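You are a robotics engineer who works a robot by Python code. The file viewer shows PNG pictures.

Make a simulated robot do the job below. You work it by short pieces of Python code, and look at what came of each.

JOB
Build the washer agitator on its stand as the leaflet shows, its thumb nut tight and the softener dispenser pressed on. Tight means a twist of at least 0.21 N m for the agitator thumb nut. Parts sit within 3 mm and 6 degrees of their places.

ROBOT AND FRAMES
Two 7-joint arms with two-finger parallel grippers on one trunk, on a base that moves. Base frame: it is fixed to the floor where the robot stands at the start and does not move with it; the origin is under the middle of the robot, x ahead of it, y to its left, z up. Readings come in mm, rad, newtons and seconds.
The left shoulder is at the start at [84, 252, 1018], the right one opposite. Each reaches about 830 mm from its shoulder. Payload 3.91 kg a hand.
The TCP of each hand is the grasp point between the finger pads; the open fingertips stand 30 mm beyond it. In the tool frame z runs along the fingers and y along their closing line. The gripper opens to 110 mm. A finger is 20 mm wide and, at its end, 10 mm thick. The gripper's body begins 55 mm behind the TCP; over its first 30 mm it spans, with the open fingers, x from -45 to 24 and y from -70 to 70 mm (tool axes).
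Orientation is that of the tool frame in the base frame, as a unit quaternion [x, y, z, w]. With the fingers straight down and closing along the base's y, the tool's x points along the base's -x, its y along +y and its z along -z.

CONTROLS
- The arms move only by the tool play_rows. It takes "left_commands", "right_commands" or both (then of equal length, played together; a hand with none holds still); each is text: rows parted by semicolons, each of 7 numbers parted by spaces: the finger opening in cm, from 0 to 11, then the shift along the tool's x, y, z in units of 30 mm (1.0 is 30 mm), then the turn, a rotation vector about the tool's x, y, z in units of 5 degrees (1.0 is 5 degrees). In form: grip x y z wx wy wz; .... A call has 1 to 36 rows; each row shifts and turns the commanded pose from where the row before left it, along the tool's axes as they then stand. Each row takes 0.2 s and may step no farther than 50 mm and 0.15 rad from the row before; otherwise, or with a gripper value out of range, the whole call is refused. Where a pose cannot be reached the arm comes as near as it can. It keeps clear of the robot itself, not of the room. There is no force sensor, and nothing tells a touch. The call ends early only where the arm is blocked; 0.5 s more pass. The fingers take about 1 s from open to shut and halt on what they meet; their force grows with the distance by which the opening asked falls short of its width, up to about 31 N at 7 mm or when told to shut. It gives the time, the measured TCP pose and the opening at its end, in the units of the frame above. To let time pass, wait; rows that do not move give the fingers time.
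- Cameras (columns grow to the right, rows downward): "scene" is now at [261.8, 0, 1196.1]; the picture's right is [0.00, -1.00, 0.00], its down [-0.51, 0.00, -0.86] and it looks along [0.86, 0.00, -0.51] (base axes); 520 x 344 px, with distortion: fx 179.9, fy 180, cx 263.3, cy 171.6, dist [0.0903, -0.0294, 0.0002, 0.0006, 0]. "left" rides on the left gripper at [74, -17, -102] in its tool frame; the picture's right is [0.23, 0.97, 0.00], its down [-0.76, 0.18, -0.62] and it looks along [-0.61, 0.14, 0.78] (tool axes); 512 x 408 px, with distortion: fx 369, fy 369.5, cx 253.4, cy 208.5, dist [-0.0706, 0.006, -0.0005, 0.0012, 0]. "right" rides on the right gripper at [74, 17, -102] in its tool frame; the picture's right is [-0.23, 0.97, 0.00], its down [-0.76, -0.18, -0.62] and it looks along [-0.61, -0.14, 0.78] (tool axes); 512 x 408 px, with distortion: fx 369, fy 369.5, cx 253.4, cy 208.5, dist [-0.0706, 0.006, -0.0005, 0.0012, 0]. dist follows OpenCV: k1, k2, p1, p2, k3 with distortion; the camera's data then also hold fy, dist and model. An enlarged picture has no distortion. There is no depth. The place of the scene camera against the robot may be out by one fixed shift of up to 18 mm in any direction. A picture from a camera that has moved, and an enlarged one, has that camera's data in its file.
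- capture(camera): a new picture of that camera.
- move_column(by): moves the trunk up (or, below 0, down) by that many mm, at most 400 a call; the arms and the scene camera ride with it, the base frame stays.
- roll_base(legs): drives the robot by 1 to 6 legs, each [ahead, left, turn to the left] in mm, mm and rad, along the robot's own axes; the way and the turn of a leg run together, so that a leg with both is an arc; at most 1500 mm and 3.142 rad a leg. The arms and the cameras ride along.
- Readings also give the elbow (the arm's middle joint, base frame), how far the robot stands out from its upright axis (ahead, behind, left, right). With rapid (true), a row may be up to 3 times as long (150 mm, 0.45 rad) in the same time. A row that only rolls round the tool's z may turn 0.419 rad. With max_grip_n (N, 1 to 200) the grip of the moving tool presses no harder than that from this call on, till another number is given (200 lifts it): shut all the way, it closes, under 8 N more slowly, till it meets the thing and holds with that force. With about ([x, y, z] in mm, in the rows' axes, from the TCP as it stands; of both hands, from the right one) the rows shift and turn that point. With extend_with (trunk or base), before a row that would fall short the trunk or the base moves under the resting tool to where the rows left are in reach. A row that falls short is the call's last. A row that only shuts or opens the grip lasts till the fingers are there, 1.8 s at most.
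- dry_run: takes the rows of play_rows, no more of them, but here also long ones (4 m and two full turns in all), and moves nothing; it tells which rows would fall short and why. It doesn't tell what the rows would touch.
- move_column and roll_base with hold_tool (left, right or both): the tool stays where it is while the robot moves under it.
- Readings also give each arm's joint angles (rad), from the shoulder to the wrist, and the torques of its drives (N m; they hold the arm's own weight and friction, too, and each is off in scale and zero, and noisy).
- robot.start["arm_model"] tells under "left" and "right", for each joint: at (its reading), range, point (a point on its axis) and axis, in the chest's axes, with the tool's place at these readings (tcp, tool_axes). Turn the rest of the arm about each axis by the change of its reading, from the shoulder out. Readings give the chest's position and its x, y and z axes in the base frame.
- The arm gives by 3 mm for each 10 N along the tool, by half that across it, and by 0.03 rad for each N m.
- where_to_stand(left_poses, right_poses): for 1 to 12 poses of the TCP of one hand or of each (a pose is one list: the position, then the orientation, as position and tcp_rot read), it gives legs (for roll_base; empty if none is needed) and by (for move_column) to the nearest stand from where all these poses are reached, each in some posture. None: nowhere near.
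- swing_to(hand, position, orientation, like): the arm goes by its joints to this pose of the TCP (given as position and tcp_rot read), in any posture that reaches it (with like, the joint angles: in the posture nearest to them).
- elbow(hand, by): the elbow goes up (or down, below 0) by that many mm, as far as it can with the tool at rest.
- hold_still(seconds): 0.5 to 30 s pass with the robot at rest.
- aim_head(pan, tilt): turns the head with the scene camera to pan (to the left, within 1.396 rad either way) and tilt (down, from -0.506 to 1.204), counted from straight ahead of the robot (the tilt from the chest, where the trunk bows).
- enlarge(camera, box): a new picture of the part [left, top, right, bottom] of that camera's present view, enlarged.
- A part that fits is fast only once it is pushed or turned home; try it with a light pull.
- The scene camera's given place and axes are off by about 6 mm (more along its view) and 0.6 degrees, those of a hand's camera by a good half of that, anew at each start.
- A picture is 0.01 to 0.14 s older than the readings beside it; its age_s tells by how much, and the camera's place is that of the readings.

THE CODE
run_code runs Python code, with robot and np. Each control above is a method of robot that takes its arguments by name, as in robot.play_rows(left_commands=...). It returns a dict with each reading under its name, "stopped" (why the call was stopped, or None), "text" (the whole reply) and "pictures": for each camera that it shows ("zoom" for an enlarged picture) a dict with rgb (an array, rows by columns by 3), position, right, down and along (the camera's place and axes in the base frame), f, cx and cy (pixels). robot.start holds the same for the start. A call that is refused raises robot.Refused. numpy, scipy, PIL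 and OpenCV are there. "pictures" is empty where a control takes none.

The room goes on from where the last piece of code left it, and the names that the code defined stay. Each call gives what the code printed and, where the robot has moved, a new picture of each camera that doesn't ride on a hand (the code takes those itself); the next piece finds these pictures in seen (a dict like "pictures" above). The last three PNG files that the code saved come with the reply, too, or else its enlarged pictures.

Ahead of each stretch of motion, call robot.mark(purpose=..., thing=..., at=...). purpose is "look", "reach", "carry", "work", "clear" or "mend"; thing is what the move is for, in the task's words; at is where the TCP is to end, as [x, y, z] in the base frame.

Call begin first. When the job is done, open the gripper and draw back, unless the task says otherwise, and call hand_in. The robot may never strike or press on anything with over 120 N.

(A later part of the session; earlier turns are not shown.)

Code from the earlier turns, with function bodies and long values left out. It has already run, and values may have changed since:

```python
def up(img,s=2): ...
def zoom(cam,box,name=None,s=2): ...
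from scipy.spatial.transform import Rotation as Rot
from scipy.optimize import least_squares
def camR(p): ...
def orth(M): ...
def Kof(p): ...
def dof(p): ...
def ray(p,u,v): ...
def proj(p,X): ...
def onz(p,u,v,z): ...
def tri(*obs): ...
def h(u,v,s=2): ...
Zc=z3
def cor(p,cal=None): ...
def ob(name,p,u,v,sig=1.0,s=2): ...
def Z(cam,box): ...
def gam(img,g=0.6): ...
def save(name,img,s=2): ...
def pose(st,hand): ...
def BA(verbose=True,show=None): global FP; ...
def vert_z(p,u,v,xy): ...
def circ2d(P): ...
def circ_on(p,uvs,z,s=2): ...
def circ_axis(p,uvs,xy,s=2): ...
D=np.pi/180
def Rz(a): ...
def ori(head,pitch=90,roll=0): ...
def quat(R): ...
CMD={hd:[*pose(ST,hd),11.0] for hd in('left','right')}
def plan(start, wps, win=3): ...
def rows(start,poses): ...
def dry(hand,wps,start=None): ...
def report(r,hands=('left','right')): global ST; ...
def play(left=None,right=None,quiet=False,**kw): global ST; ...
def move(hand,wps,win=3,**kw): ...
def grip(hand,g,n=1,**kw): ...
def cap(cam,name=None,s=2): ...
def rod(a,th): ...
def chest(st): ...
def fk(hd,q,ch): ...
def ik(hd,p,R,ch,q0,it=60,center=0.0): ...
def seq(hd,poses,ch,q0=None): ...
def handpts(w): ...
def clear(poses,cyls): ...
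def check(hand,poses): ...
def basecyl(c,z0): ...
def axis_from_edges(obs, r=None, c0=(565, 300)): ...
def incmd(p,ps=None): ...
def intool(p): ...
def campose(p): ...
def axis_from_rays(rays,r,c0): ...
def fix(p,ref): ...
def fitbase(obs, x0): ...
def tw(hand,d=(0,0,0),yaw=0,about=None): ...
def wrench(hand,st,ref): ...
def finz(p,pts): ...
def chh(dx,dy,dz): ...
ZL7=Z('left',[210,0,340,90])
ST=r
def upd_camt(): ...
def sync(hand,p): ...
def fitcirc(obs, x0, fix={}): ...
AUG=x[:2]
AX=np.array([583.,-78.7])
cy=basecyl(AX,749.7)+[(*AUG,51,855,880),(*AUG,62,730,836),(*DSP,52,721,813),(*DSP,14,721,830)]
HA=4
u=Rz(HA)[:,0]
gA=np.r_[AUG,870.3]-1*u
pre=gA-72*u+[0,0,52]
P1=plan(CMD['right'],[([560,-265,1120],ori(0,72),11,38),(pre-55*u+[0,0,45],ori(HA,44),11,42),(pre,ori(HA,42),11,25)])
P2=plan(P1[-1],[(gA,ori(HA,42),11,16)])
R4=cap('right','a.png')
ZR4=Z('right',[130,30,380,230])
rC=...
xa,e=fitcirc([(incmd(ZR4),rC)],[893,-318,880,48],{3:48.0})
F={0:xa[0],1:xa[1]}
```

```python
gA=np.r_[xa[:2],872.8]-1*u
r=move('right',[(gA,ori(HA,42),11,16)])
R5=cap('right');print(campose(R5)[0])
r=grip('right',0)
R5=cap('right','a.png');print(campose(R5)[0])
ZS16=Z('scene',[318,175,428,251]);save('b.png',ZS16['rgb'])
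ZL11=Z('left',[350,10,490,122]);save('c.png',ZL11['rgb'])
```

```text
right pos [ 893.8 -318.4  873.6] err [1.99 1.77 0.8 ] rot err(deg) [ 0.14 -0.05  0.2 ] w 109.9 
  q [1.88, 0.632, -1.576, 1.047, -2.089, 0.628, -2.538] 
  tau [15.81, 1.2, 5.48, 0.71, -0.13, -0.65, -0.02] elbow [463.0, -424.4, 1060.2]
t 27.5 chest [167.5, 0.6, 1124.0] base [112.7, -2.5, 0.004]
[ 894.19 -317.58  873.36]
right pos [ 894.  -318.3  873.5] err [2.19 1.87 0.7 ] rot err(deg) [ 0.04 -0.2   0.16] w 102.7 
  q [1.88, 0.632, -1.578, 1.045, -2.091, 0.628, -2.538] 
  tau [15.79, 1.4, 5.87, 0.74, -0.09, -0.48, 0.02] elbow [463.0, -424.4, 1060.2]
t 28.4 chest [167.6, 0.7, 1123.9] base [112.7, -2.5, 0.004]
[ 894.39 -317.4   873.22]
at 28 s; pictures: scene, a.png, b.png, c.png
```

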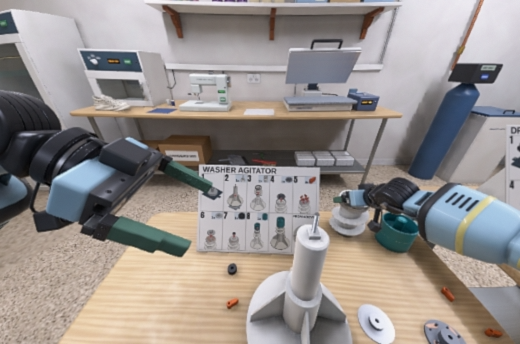

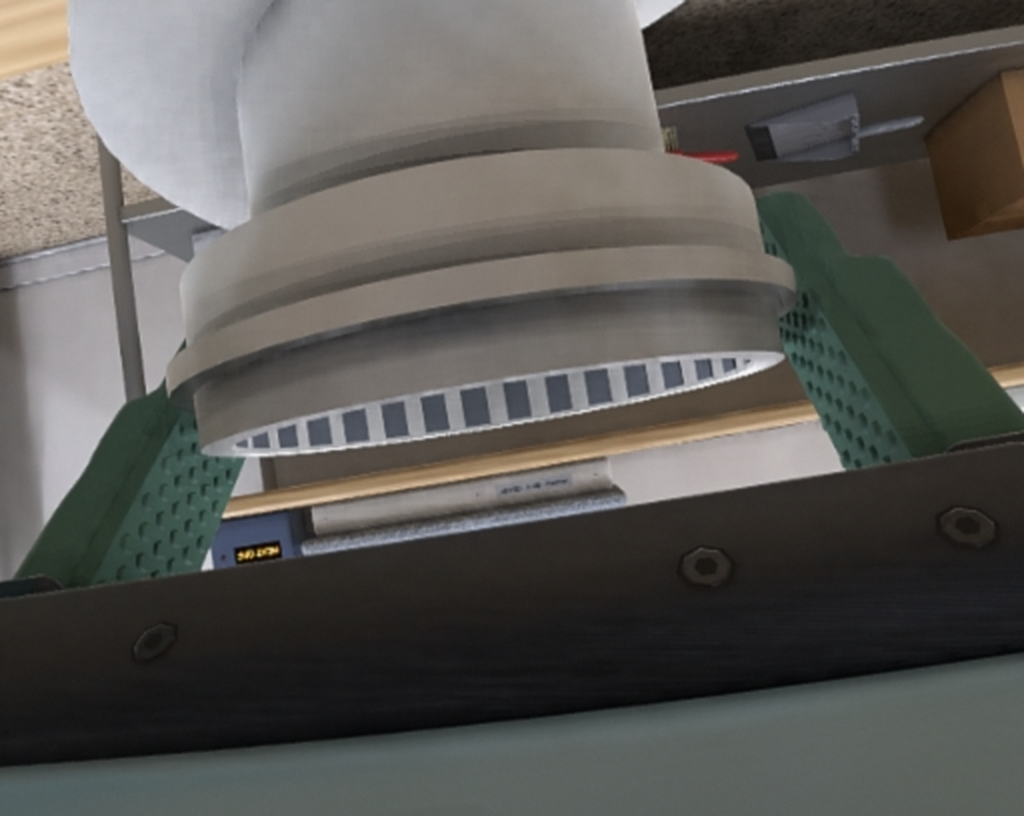

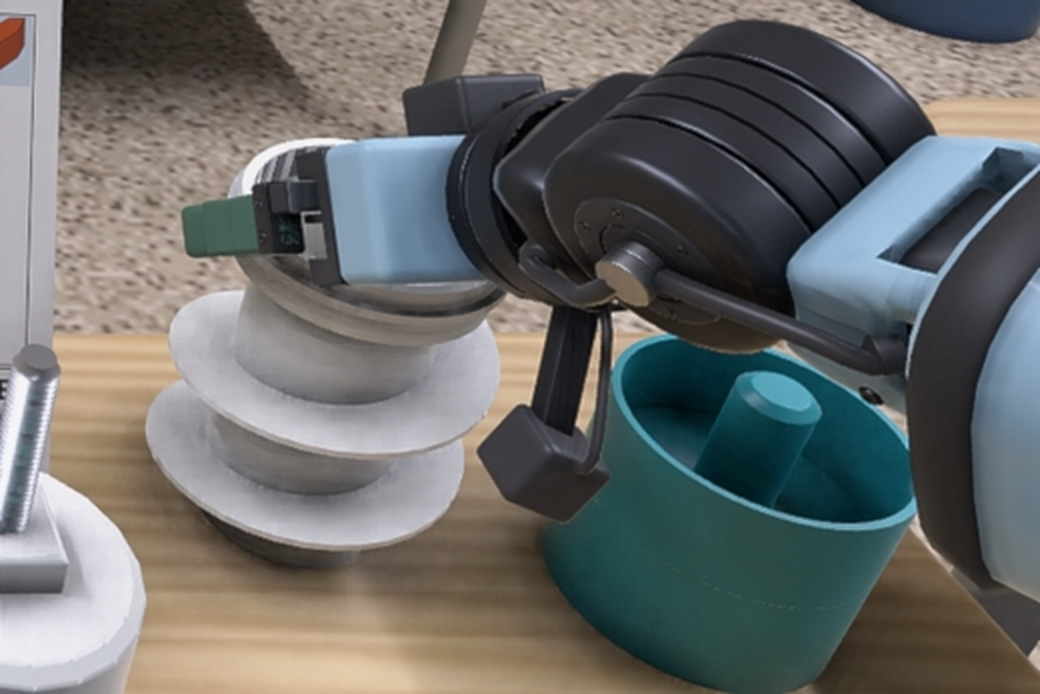

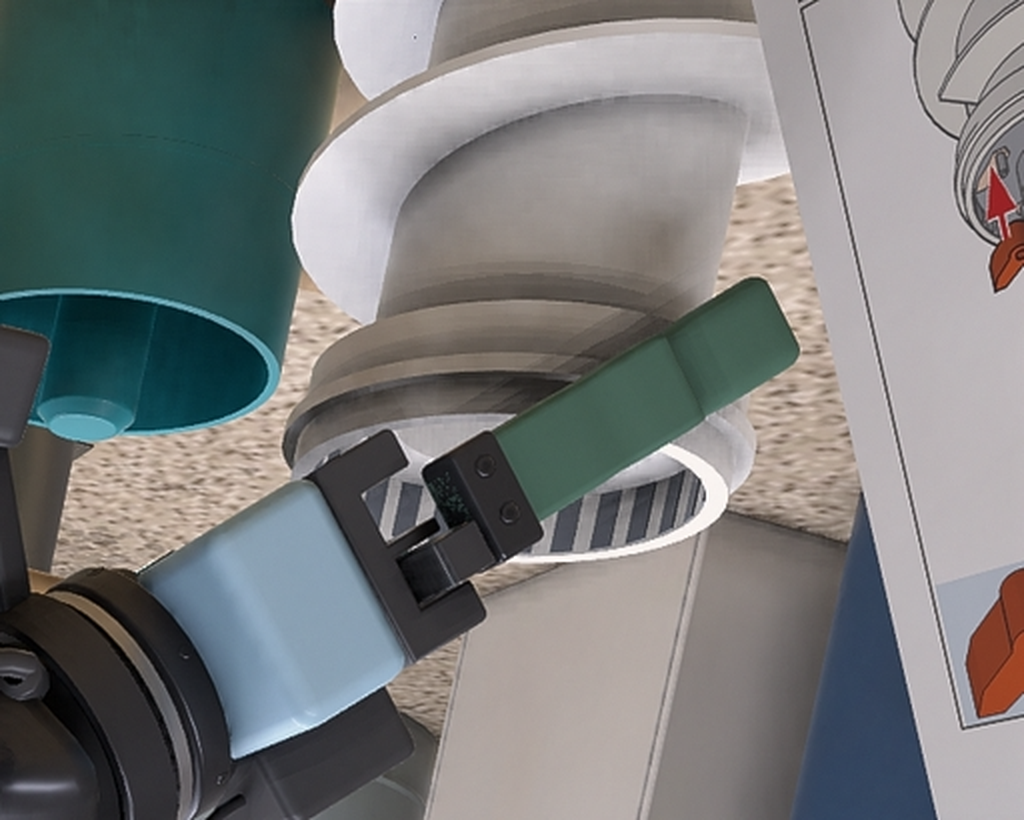

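```python
t0,R0_=CMD['right'][0].copy(),CMD['right'][1].copy()
H2=HA+3;u2=Rz(H2)[:,0]
top=np.r_[AX-[1,1],1257]
P=plan(CMD['right'],[(t0+[0,0,20],None,0,12),(t0+[-4,0,75],None,0,26),([835,-295,1120],None,0,36),([715,-200,1245],ori(H2,42),0,36),(top+[25,-22,2],None,0,30),(top,None,0,16)])
check('right',P)
robot.mark(purpose='carry',thing='auger',at=[582,-79,1051])
r=play(right=P)
R6=cap('right','a.png');print(campose(R6)[0])
ZL12=Z('left',[140,60,340,220]);save('b.png',ZL12['rgb'])
ZS17=Z('scene',[265,165,385,260]);save('c.png',ZS17['rgb'])
```

```text
model: worst err 0.0 margins [0.49 0.49 0.49 0.49 0.49 0.51 0.52 0.52 0.52 0.52 0.55 0.57 0.55 0.52 0.49 0.47 0.46 0.43 0.39 0.36 0.34 0.32 0.31 0.31] q [ 2.65  0.51 -1.3   1.97 -1.71  1.7  -1.81] elbow [ 435.43 -389.7  1286.59]
every row is in reach
right pos [ 584.4  -78.8 1257.2] err [2.4 0.9 0.2] rot err(deg) [-0.06  0.11 -0.12] w 102.7 
  q [2.683, 0.513, -1.342, 1.963, -1.693, 1.663, -1.806] 
  tau [10.49, -1.18, 5.86, -5.6, -0.59, -0.16, 0.08] elbow [430.1, -389.7, 1295.2]
t 33.6 chest [167.8, 0.6, 1123.5] base [112.7, -2.5, 0.004]
[ 584.75  -78.34 1256.06]
at 34 s; pictures: scene, a.png, b.png, c.png
```

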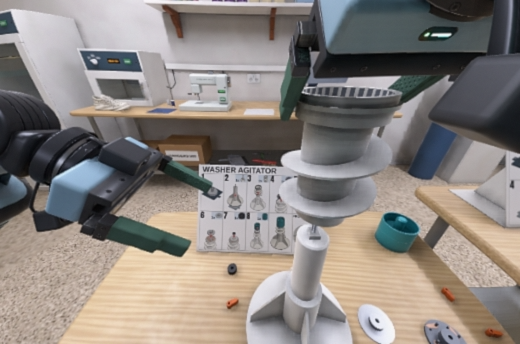

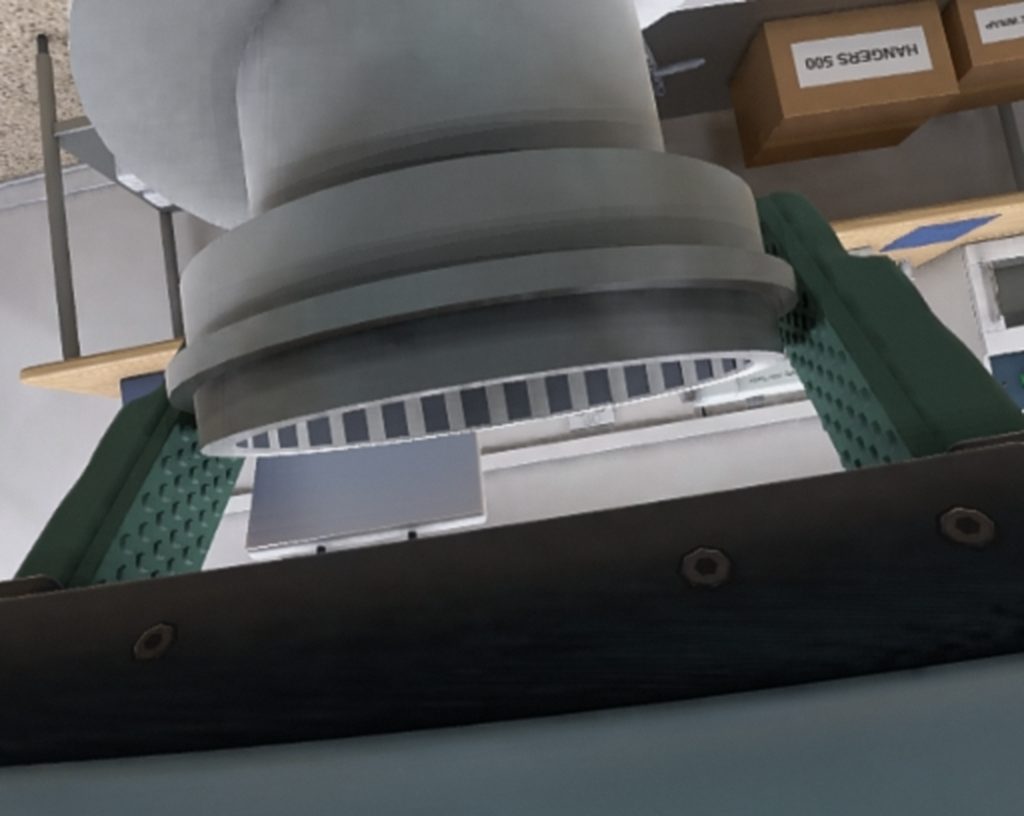

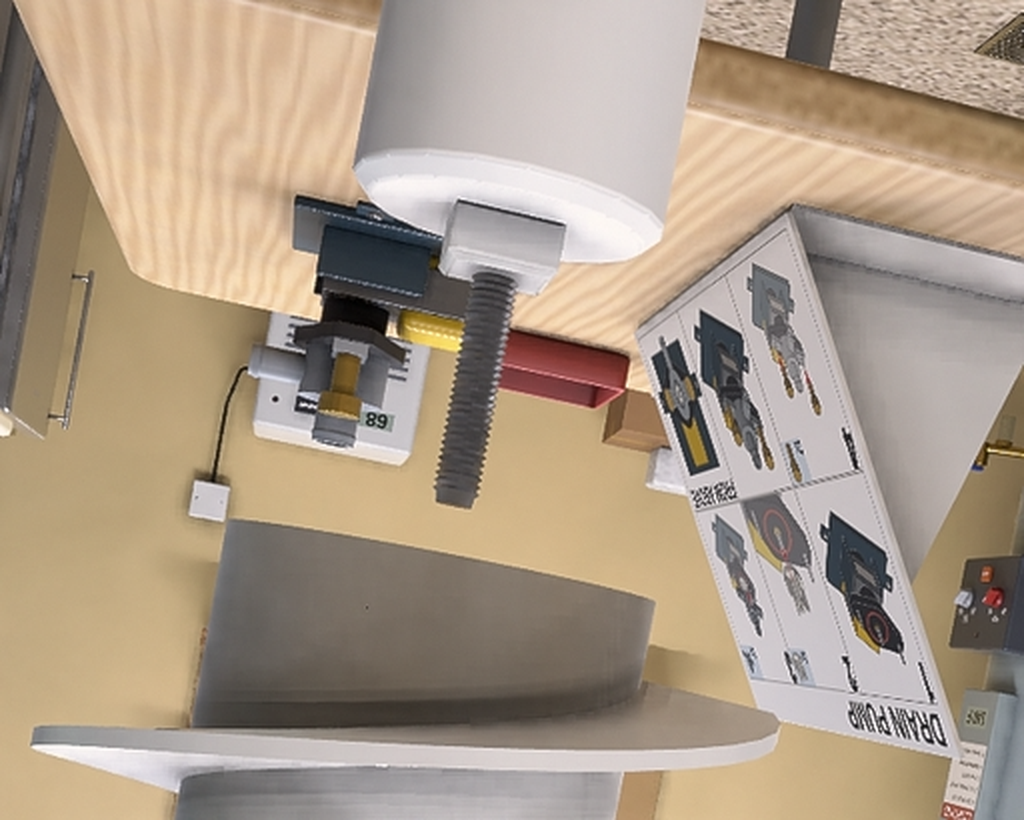

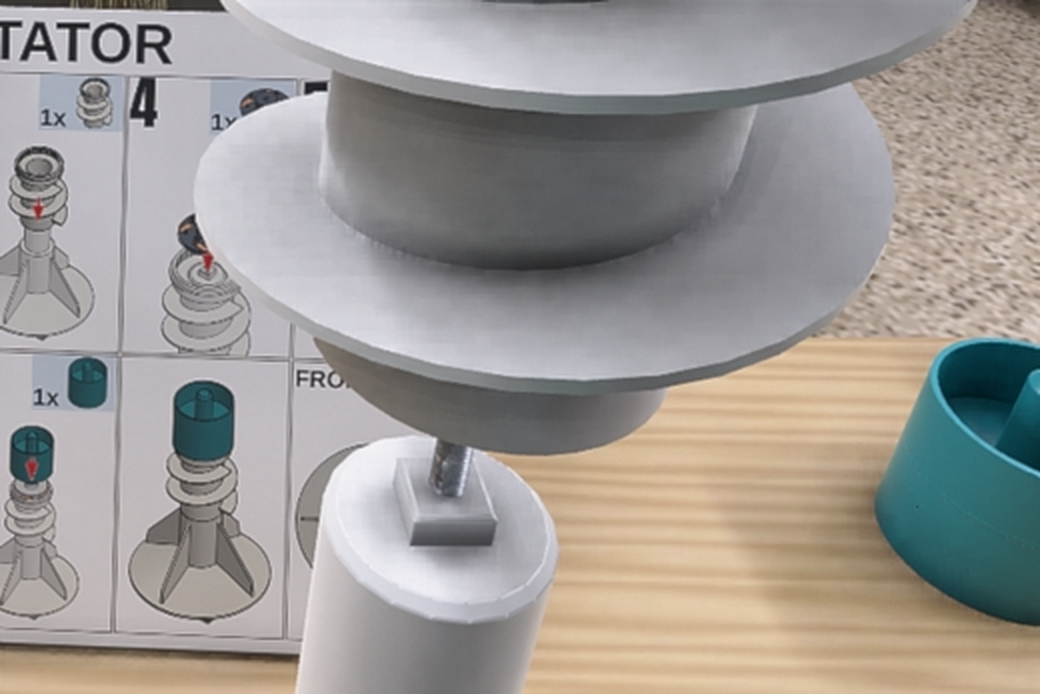

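```python
print('auger',axis_from_edges([(ZL12,229,521),(ZL12,655,602),(ZS17,328,95),(ZS17,318,185),(ZS17,755,110),(ZS17,742,165)],None,(583,-78)))
print('post',axis_from_edges([(ZL12,356,172),(ZL12,664,226),(ZL12,377,0),(ZL12,704,0),(ZS17,323,500),(ZS17,297,690),(ZS17,558,550),(ZS17,522,690)],None,(583,-78)))
print(vert_z(cor(ZL12),*h(442,561),[583,-78]))
print(fitcirc([(cor(ZS17),[(314,340),(345,385),(410,428),(490,452),(560,455),(625,437),(662,405)])],[583,-78,1104,35.8],{2:1104.}))
```

```text
auger (array([583.5 , -79.29,  35.95]), array([-0.36, -0.28,  0.24,  0.1 , -0.15,  0.46]))
post (array([582.77, -78.32,  25.63]), array([-0.72,  0.33,  0.9 , -0.18,  0.06, -0.23, -0.38,  0.22]))
(np.float64(1101.9764579368054), np.float64(0.011922871822078102))
(array([ 580.98,  -78.24, 1104.  ,   35.58]), 0.32)
at 34 s; pictures: none, as the robot has not moved
```

```python
r=move('right',[(tw('right',(-.7,.8,-51))[0],None,0,16)])
R6=cap('right');print(campose(R6)[0]);ref=ST
ZL12=Z('left',[150,30,330,174]);save('b.png',ZL12['rgb'])
ZS17=Z('scene',[260,195,380,290]);save('c.png',ZS17['rgb'])
```

```text
right pos [ 581.5  -79.1 1204.8] err [ 0.2 -0.2 -1.2] rot err(deg) [-0.06  0.11 -0.12] w 102.7 
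  q [2.606, 0.543, -1.386, 2.096, -1.773, 1.632, -1.709] 
  tau [10.17, -1.3, 6.19, -5.28, -0.74, -0.16, 0.04] elbow [441.3, -398.1, 1271.4]
t 35.2 chest [167.8, 0.6, 1123.5] base [112.7, -2.5, 0.004]
[ 582.54  -79.07 1203.16]
at 35 s; pictures: scene, b.png, c.png
```

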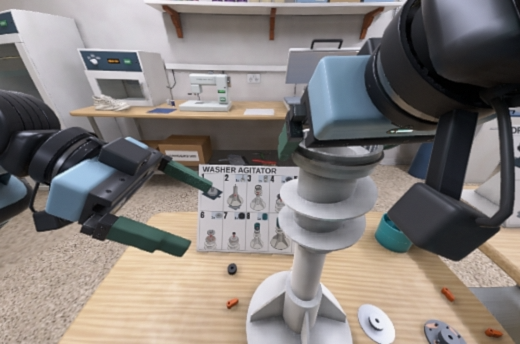

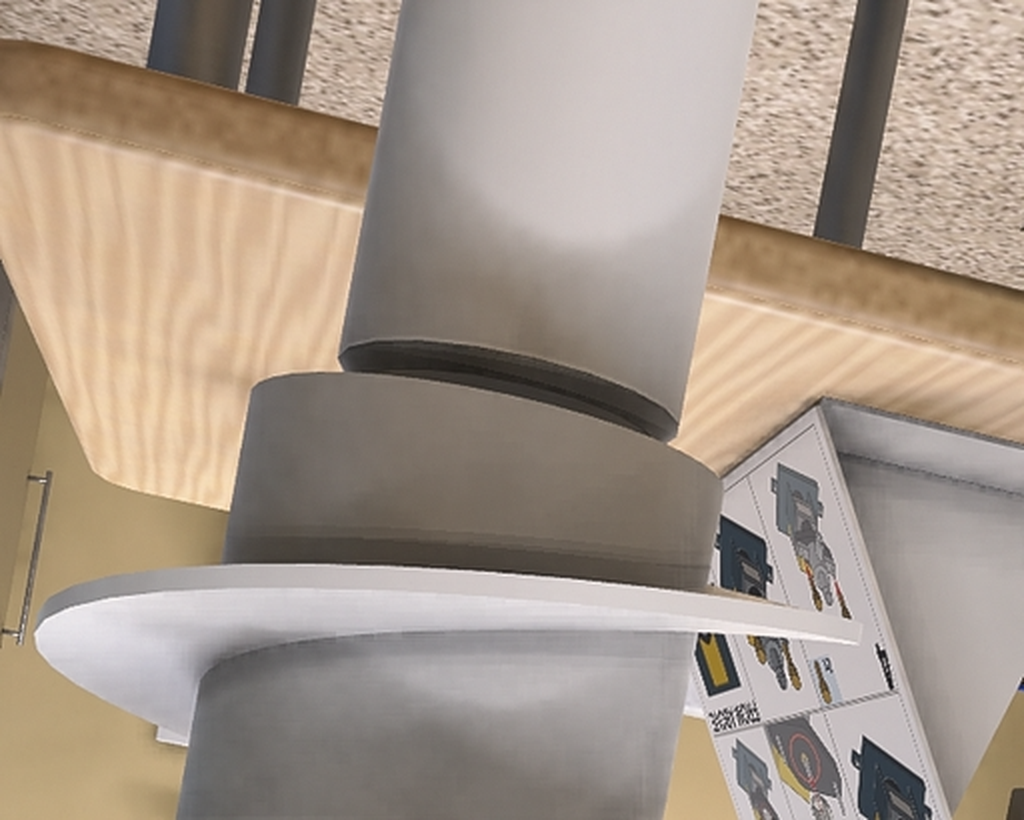

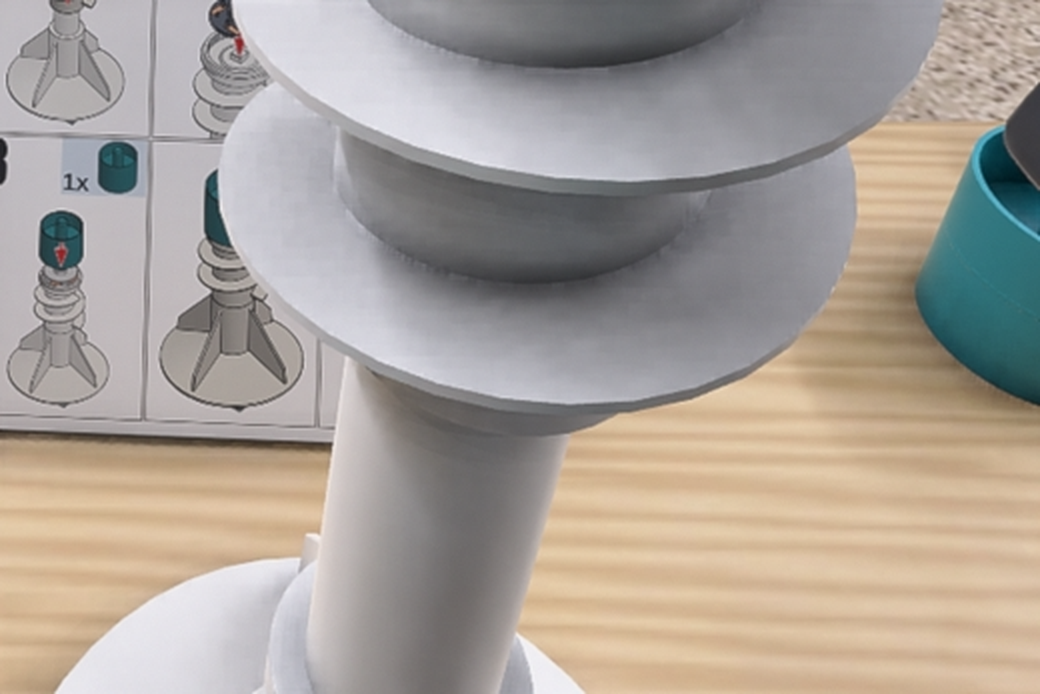

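```python
def lat(p,a,b,xy):
    # sideways offset (mm) of a cylinder's axis from xy, from two silhouette points
    az=[]
    for uv in(a,b):
        o,d=ray(cor(p),*h(*uv));az.append(np.arctan2(d[1],d[0]))
    m=np.mean(az);n=np.array([-np.sin(m),np.cos(m)]);return n*((o[:2]-xy)@n)
da=lat(ZL12,(252,388),(723,480),AX)-lat(ZL12,(339,357),(680,425),AX);print(da)
r=move('right',[(tw('right',(-da[0],.7,-3))[0],None,0,5),(tw('right',(-da[0],.7,-16))[0],None,0,6)],win=2)
w=wrench('right',ST,ref);print('force',w);ez=ST['right_position'][2]-CMD['right'][0][2]
if ez<3:
    r=move('right',[(tw('right',(0,0,-60))[0],None,0,14)],win=2);w=wrench('right',ST,ref);print('force',w)
    if ST['right_position'][2]-CMD['right'][0][2]<3:
        r=move('right',[(tw('right',(0,0,-66))[0],None,0,14),(tw('right',(0,0,-80))[0],None,0,7)],win=2);print('force',wrench('right',ST,ref))
R6=cap('right','a.png');print(campose(R6)[0])
L7=cap('left','b.png')
```

```text
[-1.83 -0.17]
right pos [ 584.   -79.  1188.6] err [ 0.87 -0.8  -1.4 ] rot err(deg) [-0.06  0.11 -0.12] w 102.7 
  q [2.58, 0.546, -1.403, 2.126, -1.808, 1.62, -1.684] 
  tau [10.22, -0.09, 6.09, -5.19, -0.59, -0.09, 0.05] elbow [440.2, -400.7, 1266.2]
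t 36.2 chest [167.8, 0.7, 1123.5] base [112.7, -2.4, 0.004]
force [ 0.53  3.45  0.45 -0.39 -0.02 -0.42]
right pos [ 582.9  -80.5 1128.9] err [-0.23 -2.3  -1.1 ] rot err(deg) [ 0.16  0.01 -0.03] w 102.7 
  q [2.499, 0.564, -1.489, 2.239, -1.934, 1.58, -1.578] 
  tau [10.97, 0.19, 6.26, -4.06, -0.61, 0.29, -0.07] elbow [452.9, -405.0, 1235.4]
t 37.7 chest [167.4, -0.8, 1121.8] base [112.7, -2.4, 0.004]
force [ 4.38  6.26  0.18 -0.39  0.5  -0.53]
right pos [ 584.   -77.5 1054. ] err [0.87 0.7  4.  ] rot err(deg) [-0.14 -0.26 -0.17] w 102.7 
  q [2.368, 0.55, -1.606, 2.321, -2.143, 1.564, -1.47] 
  tau [8.84, -0.64, 4.01, -1.5, 0.11, -0.31, 0.06] elbow [472.7, -401.7, 1198.0]
t 39.6 chest [167.4, 0.3, 1122.4] base [112.6, -2.5, 0.004]
force [ 9.33  8.04  7.4  -1.07  1.36 -0.98]
[ 584.01  -76.4  1054.81]
at 40 s; pictures: scene, a.png, b.png
```

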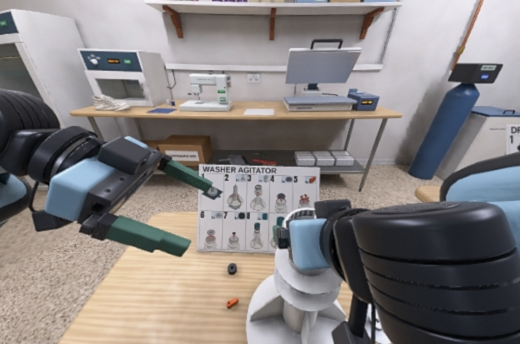

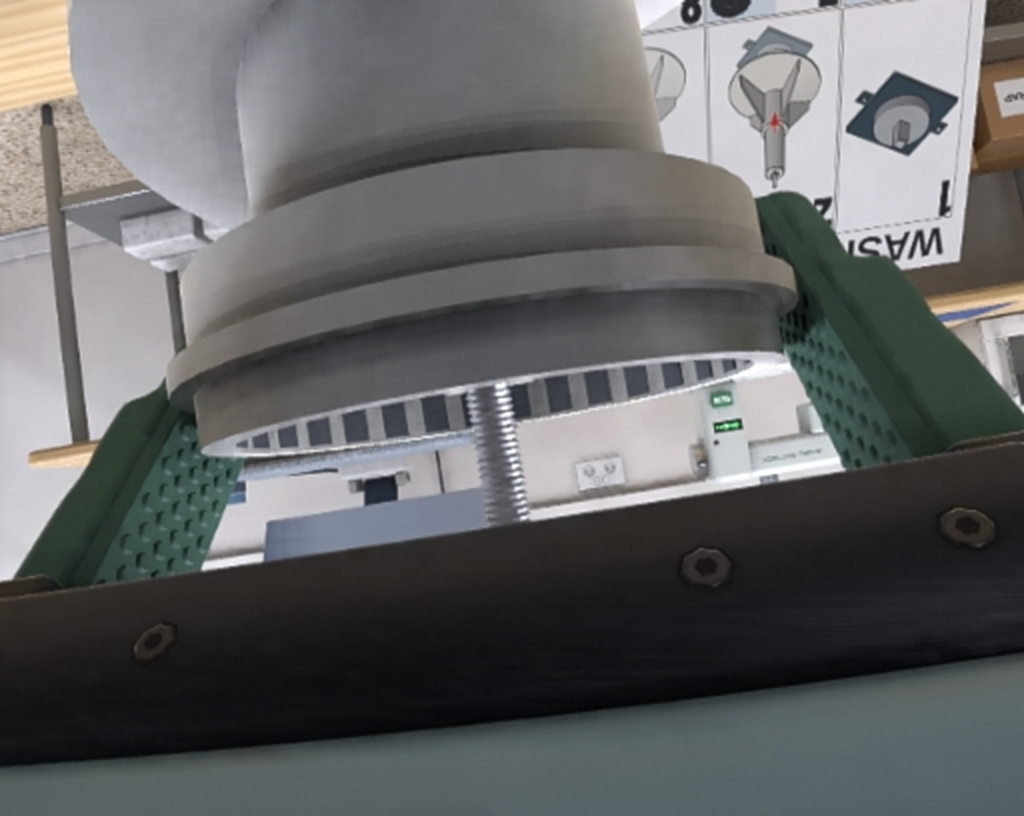

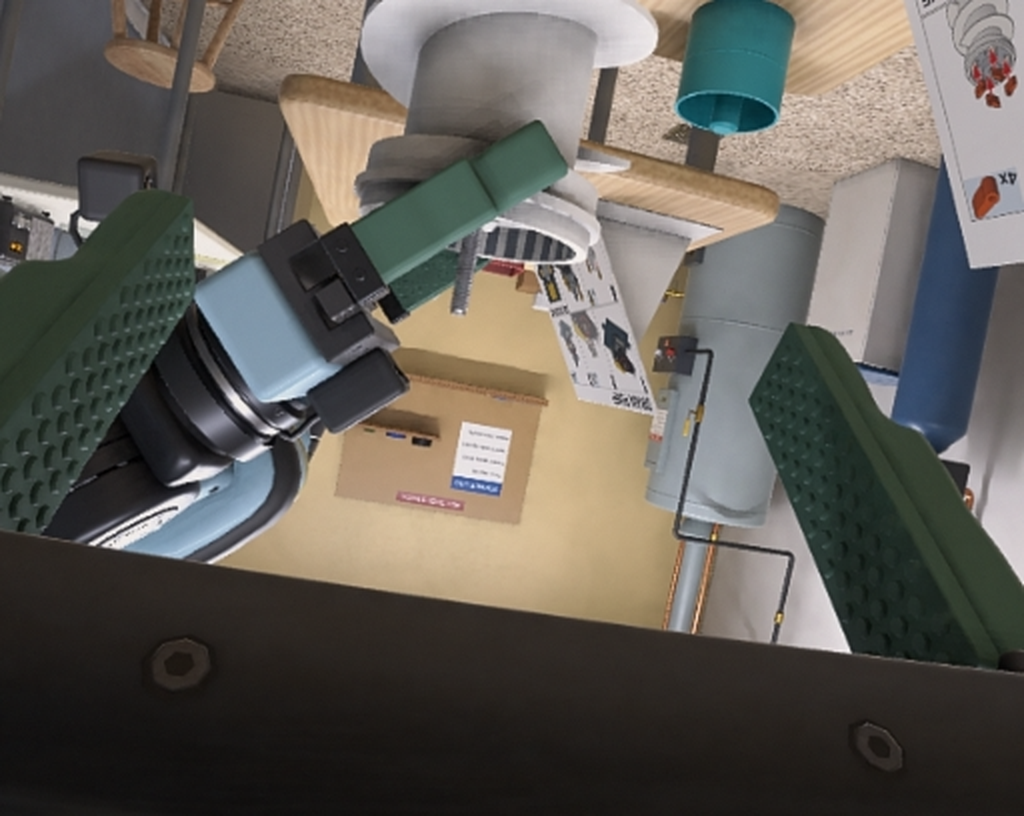

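```python
CAMP=np.array([568.,-424.2]);HC=-35.8
t,R,_=CMD['right'];t1=t+[0,0,3]
robot.mark(purpose='clear',thing='auger',at=(t1+[0,-20,85]).tolist())
P0=[(t+[0,0,2],R,9.0),(t1,R,11.0),(t1,R,11.0)]
P1=plan(P0[-1],[(t1+[-2,0,30],R,11,14),(t1+[-5,-6,72],ori(5,52),11,24),([575,-200,1135],ori(-8,72),9,36),([570,-350,1030],ori(-28,88),7,42),([*CAMP,880],ori(HC),5.5,42),([*CAMP,815],ori(HC),4.8,25)])
asm=basecyl(AX,749.7)+[(*AX,51,1033,1058.5),(*AX,62,905,1016)]
print(len(P1),clear(P1,asm));check('right',P0+P1)
```

```text
21 [3, 3, 4, 13, 31, 12, 5, 34, 46, 68, 94, 120, 142, 156, 171, 186, 194, 193, 186, 176, 173]
model: worst err 0.0 margins [0.19 0.19 0.19 0.19 0.19 0.21 0.27 0.34 0.38 0.35 0.31 0.29 0.29 0.3  0.3  0.31 0.35 0.42 0.48 0.55 0.62 0.64 0.66 0.67] q [ 1.97  1.28 -1.77  1.85 -1.69  1.29 -1.93] elbow [ 306.59 -562.22 1093.93]
every row is in reach
at 40 s; pictures: scene
```

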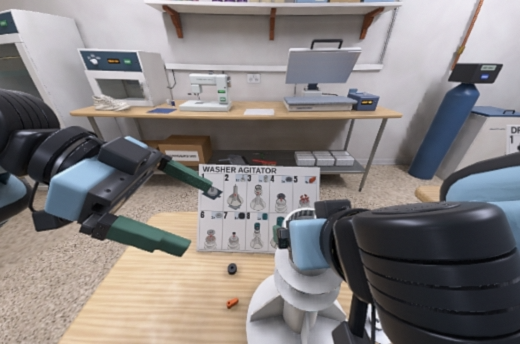

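```python
asm=[(*AX,121,749,790),(*AX,75,749,890),(*AX,51,1033,1058.5),(*AX,62,905,1016),(*AX,4,1040,1092)]
print(clear(P1,asm))
r=play(right=P0+P1[:6],quiet=True) if False else None
robot.mark(purpose='reach',thing='cam plate',at=[*CAMP,763])
r=play(right=P0+P1)
R7=cap('right','a.png');R7['cmd']=list(CMD['right']);print(campose(R7)[0])
uv=proj(cor(R7),[*CAMP,732])[0];print(uv)
def Zc_(cam,uv,w):
    W,H=(520,344) if cam=='scene' else (512,408);hh=w*H/W
    l=min(max(uv[0]-w/2,0),W-w);t=min(max(uv[1]-hh/2,0),H-hh);z=Z(cam,[l,t,l+w,t+hh])
    if cam!='scene': z['cmd']=list(CMD[cam])
    return z
ZR7=Zc_('right',uv,200);save('b.png',ZR7['rgb'])
ZS18=Z('scene',[255,190,375,290]);save('c.png',ZS18['rgb'])
```

```text
[3, 3, 4, 13, 31, 14, 10, 42, 46, 68, 94, 120, 142, 156, 171, 186, 194, 193, 186, 176, 173]
right pos [ 568.3 -422.5  814. ] err [ 0.3  1.7 -1. ] rot err(deg) [-0.04  0.25  0.05] w 47.6 
  q [1.958, 1.272, -1.768, 1.847, -1.689, 1.288, -1.925] 
  tau [7.93, 1.83, 6.35, 1.65, 0.04, 0.03, 0.1] elbow [307.1, -560.2, 1093.9]
t 44.9 chest [167.4, -0.3, 1124.8] base [112.7, -2.5, 0.004]
[ 568.13 -421.26  813.36]
[244.84 102.33]
at 45 s; pictures: scene, a.png, b.png, c.png
```

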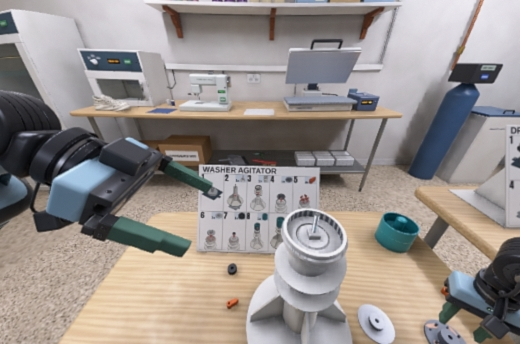

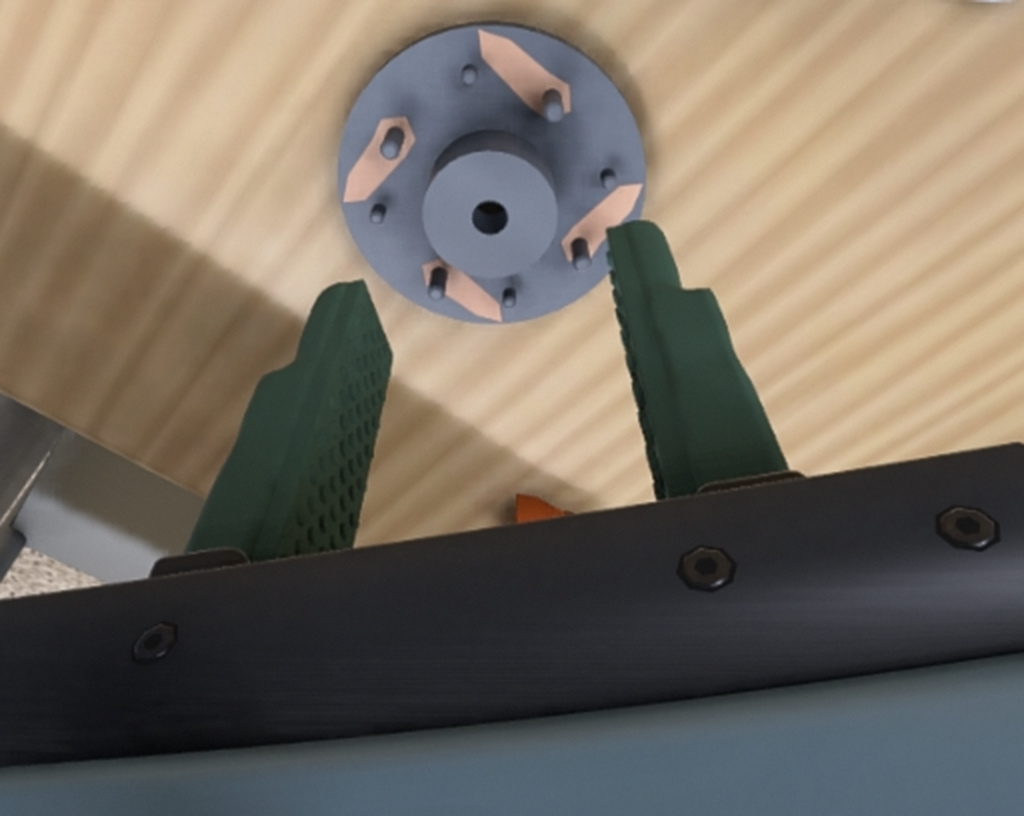

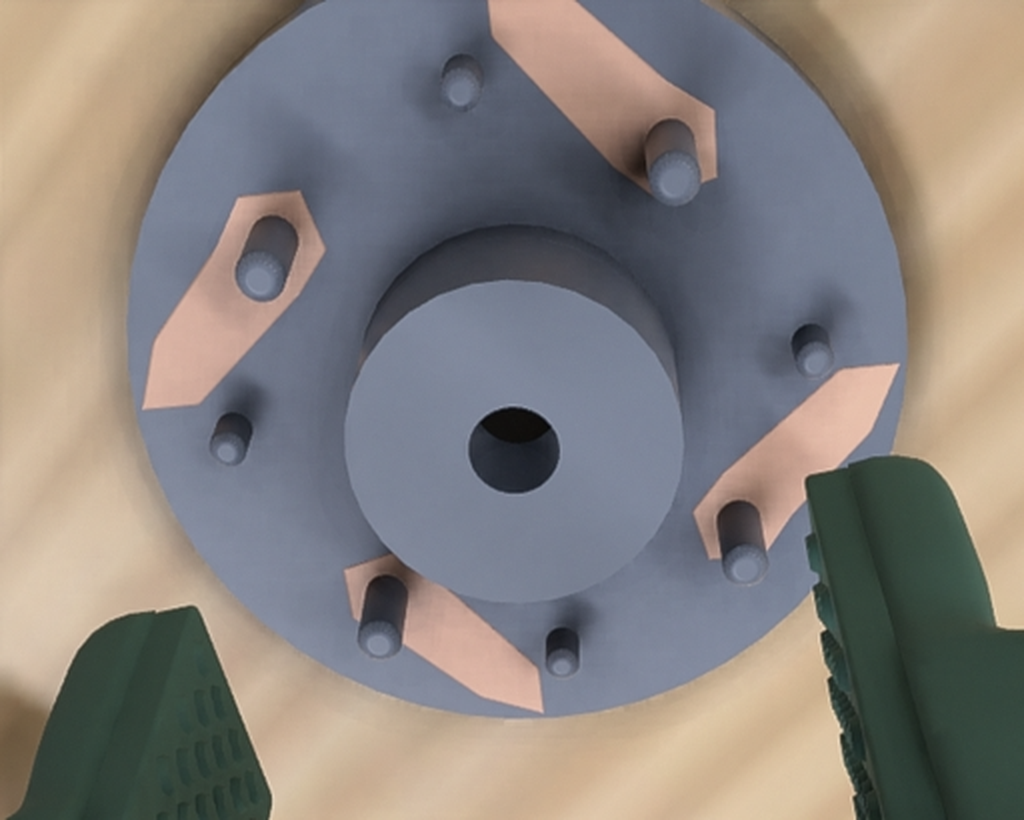

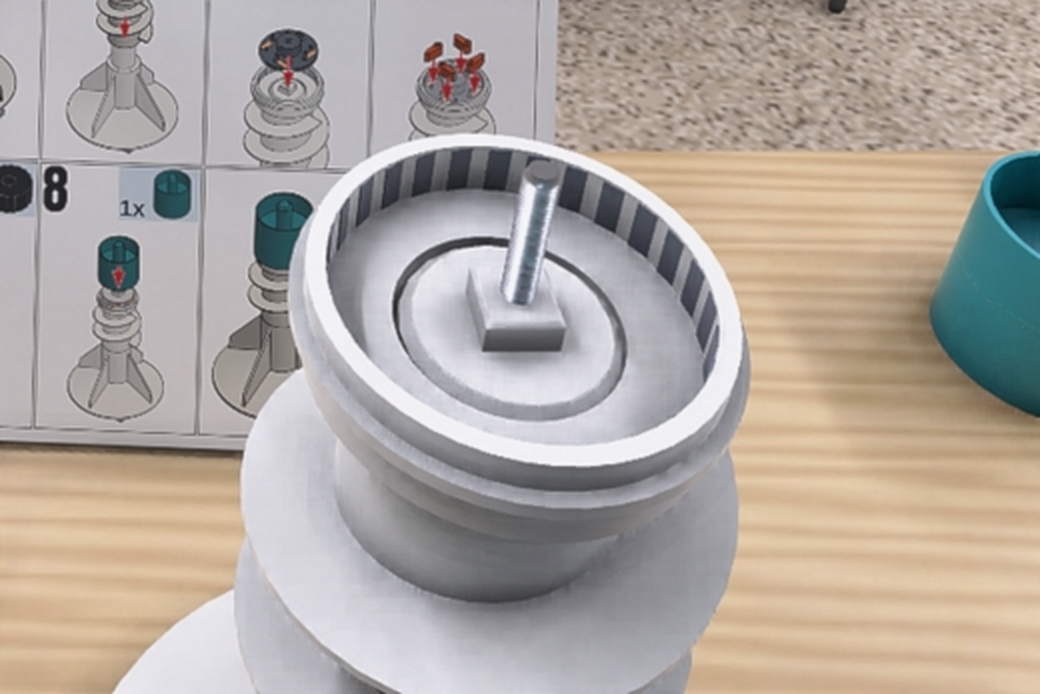

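```python
print('hole',tri((cor(ZR7),*h(514,450)),(cor(ZL7),*h(603,386)),(cor(Zc),*h(748,381))))
p=cor(ZR7)
hubE=[(344,437),(365,360),(430,300),(514,280),(600,300),(660,360),(683,445),(660,525),(595,583),(515,602),(430,580),(368,520)]
hub,e=fitcirc([(p,hubE)],[568,-424,742.6,16],{2:742.6});print('hub',hub,e);F={0:hub[0],1:hub[1]}
print('hole r',fitcirc([(p,[(469,450),(514,406),(560,450),(514,493)])],[568,-424,742.6,4.4],{2:742.6}))
print('hub foot',fitcirc([(p,[(368,325),(420,255),(515,225),(610,252),(668,320)])],[568,-424,726,16],F))
dE=[(127,320),(160,170),(240,55),(300,5),(730,12),(830,105),(895,230),(907,330),(820,590),(700,678),(520,718),(330,680),(200,570),(145,440)]
disc,e=fitcirc([(p,dE)],[568,-424,726,42],F);print('disc',disc,e)
def pol(X,c): d=X[:2]-c[:2];return np.round([np.hypot(*d),np.arctan2(d[1],d[0])/D],2)
for z in(726,727):
    print(z,'pin base',[pol(onz(p,*h(*uv),z),hub) for uv in((669,143),(739,522),(386,597),(274,240))])
for z in(737,739,741):
    print(z,'pin top',[pol(onz(p,*h(*uv),z),hub) for uv in((674,182),(745,566),(379,639),(260,276))])
for z in(732,734):
    print(z,'stop top',[pol(onz(p,*h(*uv),z),hub) for uv in((460,90),(815,361),(562,662),(228,448))])
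print('tips',[pol(onz(p,*h(*uv),726.5),hub) for uv in((899,364),(543,713),(143,410))])
print('pin dia',np.linalg.norm(onz(p,*h(235,274),738)-onz(p,*h(287,278),738)),'flat',np.linalg.norm(onz(p,*h(245,275),738)-onz(p,*h(275,277),738)))
mk=[(143,410),(198,405),(298,296),(326,249),(301,191),(238,198),(217,246),(155,334)]
M=np.array([onz(p,*h(*uv),726.5) for uv in mk]);pb=onz(p,*h(274,240),726.5);dirn=M[0]-pb;a=np.arctan2(dirn[1],dirn[0])/D;print('dog dir',a,pol(pb,hub),(M-pb)@Rz(a))
```

```text
hole (array([ 567.64, -423.34,  743.14]), [0.41, 0.42, 0.6])
hub [ 567.49 -423.14  742.6    16.82] 0.43
hole r (array([ 567.56, -423.15,  742.6 ,    4.53]), 0.09)
hub foot (array([ 567.49, -423.14,  727.19,   17.01]), 0.81)
disc [ 567.49 -423.14  726.56   41.42] 1.86
726 pin base [array([28.69, 99.42]), array([29.07,  8.46]), array([ 29.54, -80.37]), array([  28.7 , -170.28])]
727 pin base [array([28.89, 99.8 ]), array([28.73,  9.16]), array([ 29.03, -80.74]), array([  28.74, -170.99])]
737 pin top [array([28.32, 98.89]), array([28.81,  8.7 ]), array([ 28.86, -80.9 ]), array([  28.74, -170.56])]
739 pin top [array([28.76, 99.69]), array([28.09, 10.23]), array([ 27.78, -81.74]), array([  28.83, -172.06])]
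741 pin top [array([ 29.2 , 100.48]), array([27.39, 11.84]), array([ 26.72, -82.63]), array([  28.93, -173.55])]
732 stop top [array([ 31.06, 140.21]), array([30.88, 50.44]), array([ 30.52, -39.8 ]), array([  30.79, -130.28])]
734 stop top [array([ 31.53, 139.87]), array([30.75, 51.95]), array([ 29.38, -39.44]), array([  30.29, -131.81])]
tips [array([40.16, 44.81]), array([ 40.37, -45.25]), array([  40.24, -134.93])]
pin dia 4.968758720276167 flat 2.8674559896975707
dog dir -90.18097275406251 [  28.72 -170.64] [[23.82  0.    0.  ]
 [19.45  4.09  0.  ]
 [ 2.96  5.17  0.  ]
 [-2.76  4.47  0.  ]
 [-5.66 -0.8   0.  ]
 [-0.96 -5.1   0.  ]
 [ 4.31 -3.97  0.  ]
 [16.04 -3.64  0.  ]]
at 45 s; pictures: none, as the robot has not moved
```

```python
def tocmd(p,X):
    # world point (by the picture's own pose) -> command frame of that picture
    t,R=campose(p);c=p['cmd'];return c[0]+c[1]@(R.T@(np.array(X)-t))
hc=tocmd(R7,[*hub[:2],742.9]);print(hc)
g=hc+[0,0,30-7.5]
r=move('right',[(g+[0,0,14],None,4.3,14),(g,None,4.2,7)],win=2)
R8=cap('right');R8['cmd']=list(CMD['right']);print(campose(R8)[0])
ZR8=Zc_('right',proj(intool(R8),[0,0,30])[0],240);save('a.png',ZR8['rgb'])
```

```text
[ 567.61 -426.04  744.53]
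right pos [ 571.1 -424.5  765.7] err [ 3.49  1.54 -1.33] rot err(deg) [-0.04  0.25 -0.06] w 42.8 
  q [1.859, 1.223, -1.792, 1.768, -1.733, 1.178, -1.934] 
  tau [8.38, 3.61, 6.03, 1.82, 0.05, 0.04, 0.05] elbow [318.7, -555.5, 1076.1]
t 46.4 chest [167.5, -0.3, 1124.8] base [112.7, -2.5, 0.004]
[ 570.28 -424.    764.36]
at 46 s; pictures: scene, a.png
```

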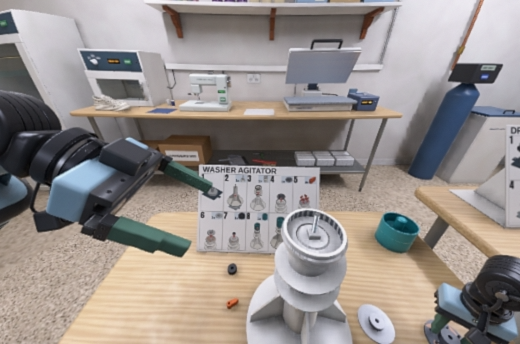

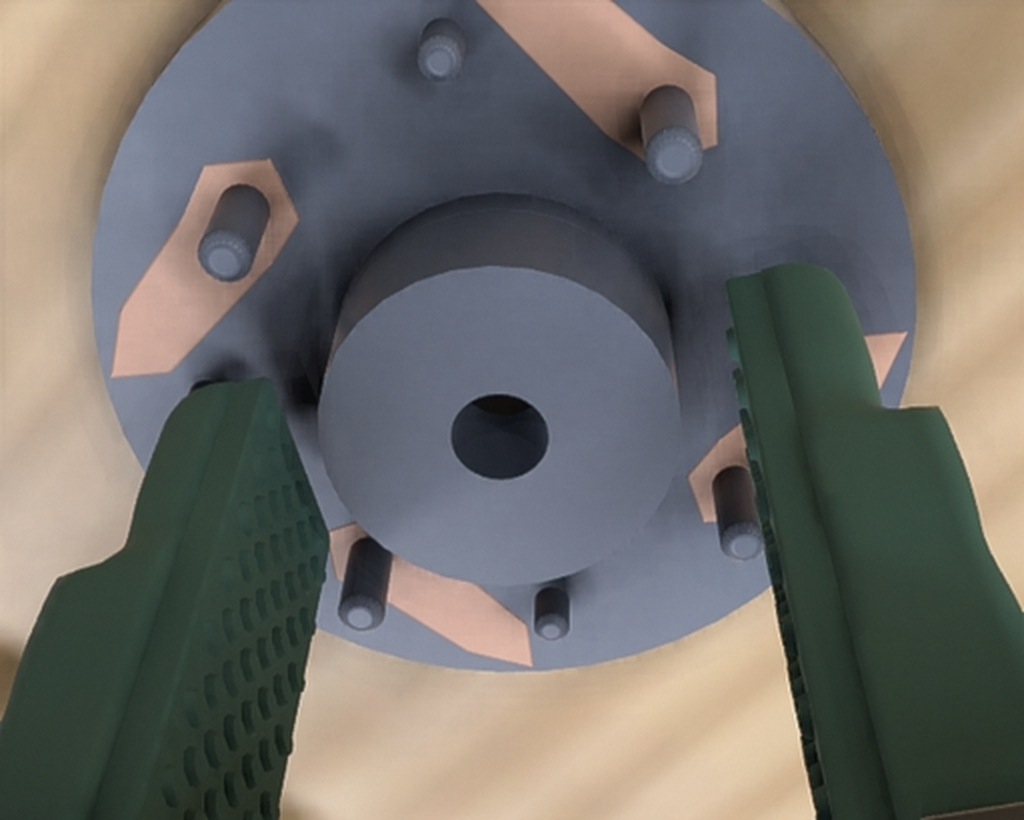

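```python
def campt(r,phi,z): return np.array([r*np.cos(phi*D),r*np.sin(phi*D),z])
def pnp(p,pts,x0,tilt=False):
    # pts: (model xyz,(u,v)); pose x,y,z,yaw(,tx,ty)
    def f(x):
        R=Rz(x[3]) if not tilt else Rot.from_rotvec(np.r_[x[4:6],0]*D).as_matrix()@Rz(x[3])
        return np.concatenate([proj(p,x[:3]+R@m)[0]-h(*uv) for m,uv in pts])
    s=least_squares(f,list(x0)+([0,0] if tilt else []));return s.x,np.round(s.fun,1)
# cam model: origin at the hub's top centre, pin 0 along +x
PT=-5.9;DT=-16.2;STP=-10.9
pts=[(np.zeros(3),(500,437)),(campt(28.7,90,PT),(674,161)),(campt(28.7,0,PT),(742,545)),(campt(28.7,-90,PT),(361,614)),(campt(28.7,180,PT),(224,262)),(campt(30.8,131,STP),(439,64)),(campt(30.8,-49,STP),(551,629)),(campt(40.25,35.6,DT),(907,332)),(campt(40.25,-54.4,DT),(532,666)),(campt(40.25,-144.4,DT),(112,377))]
x,f_=pnp(incmd(ZR8),pts,[568,-424,743,9]);print(x,f_);c=CMD['right'];print('in tool',c[1].T@(x[:3]-c[0]))
```

```text
[ 565.17 -425.33  745.28    9.46] [-0.2  1.6 -0.4 -1.7  0.5 -2.1  0.3 -0.8  1.  -1.9  0.3  1.   0.1  0.2 -0.5  1.5 -0.3  1.  -0.9  1.5]
in tool [ 2.4  -0.85 21.75]
at 46 s; pictures: none, as the robot has not moved
```

```python
r=grip('right',0)
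t0=CMD['right'][0].copy();Rn=ori(HC-8.45)
top=np.r_[AX,1144]-Rn@np.array([2.4,0,0])-[1.0,0.3,0]
P=plan(CMD['right'],[(t0+[0,0,18],None,0,12),(t0+[0,10,120],None,0,36),([573,-300,1080],Rn,0,42),([578,-170,1165],None,0,40),(top+[0,-12,8],None,0,26),(top,None,0,12)])
print(clear([(p-[0,0,14],R,8.4) for p,R,g in P],asm));check('right',P)
robot.mark(purpose='carry',thing='cam plate',at=[*AX,1088])
r=play(right=P)
R9=cap('right','a.png');R9['cmd']=list(CMD['right']);print(campose(R9)[0])
ZL13=Z('left',[160,70,320,198]);save('b.png',ZL13['rgb'])
ZS19=Z('scene',[260,170,380,270]);save('c.png',ZS19['rgb'])
```

```text
right pos [ 570.8 -424.5  765.8] err [ 3.19  1.54 -1.23] rot err(deg) [-0.04  0.25 -0.06] w 32.8 
  q [1.859, 1.225, -1.792, 1.77, -1.733, 1.178, -1.932] 
  tau [8.14, 2.95, 5.79, 1.69, 0.09, 0.09, 0.04] elbow [318.7, -555.5, 1076.1]
t 47.0 chest [167.4, -0.3, 1124.8] base [112.7, -2.4, 0.004]
[156, 159, 163, 168, 173, 172, 160, 142, 129, 121, 110, 87, 61, 52, 50, 35, 26, 31, 37, 38]
model: worst err 0.0 margins [0.73 0.71 0.68 0.64 0.56 0.48 0.4  0.34 0.29 0.25 0.24 0.24 0.24 0.23 0.23 0.25 0.27 0.29 0.3  0.31] q [ 2.62  0.41 -1.63  1.61 -1.06  1.7  -1.14] elbow [ 456.45 -356.5  1279.19]
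every row is in reach
right pos [ 582.7  -81.3 1144.3] err [-1.02 -0.63  0.3 ] rot err(deg) [ 0.02 -0.26 -0.06] w 32.8 
  q [2.548, 0.408, -1.532, 1.613, -1.119, 1.768, -1.112] 
  tau [11.8, -0.71, 5.82, -2.95, 0.12, -0.03, 0.11] elbow [467.7, -355.8, 1258.5]
t 51.5 chest [167.4, -0.3, 1124.6] base [112.7, -2.5, 0.004]
[ 583.33  -80.45 1144.37]
at 51 s; pictures: scene, a.png, b.png, c.png
```

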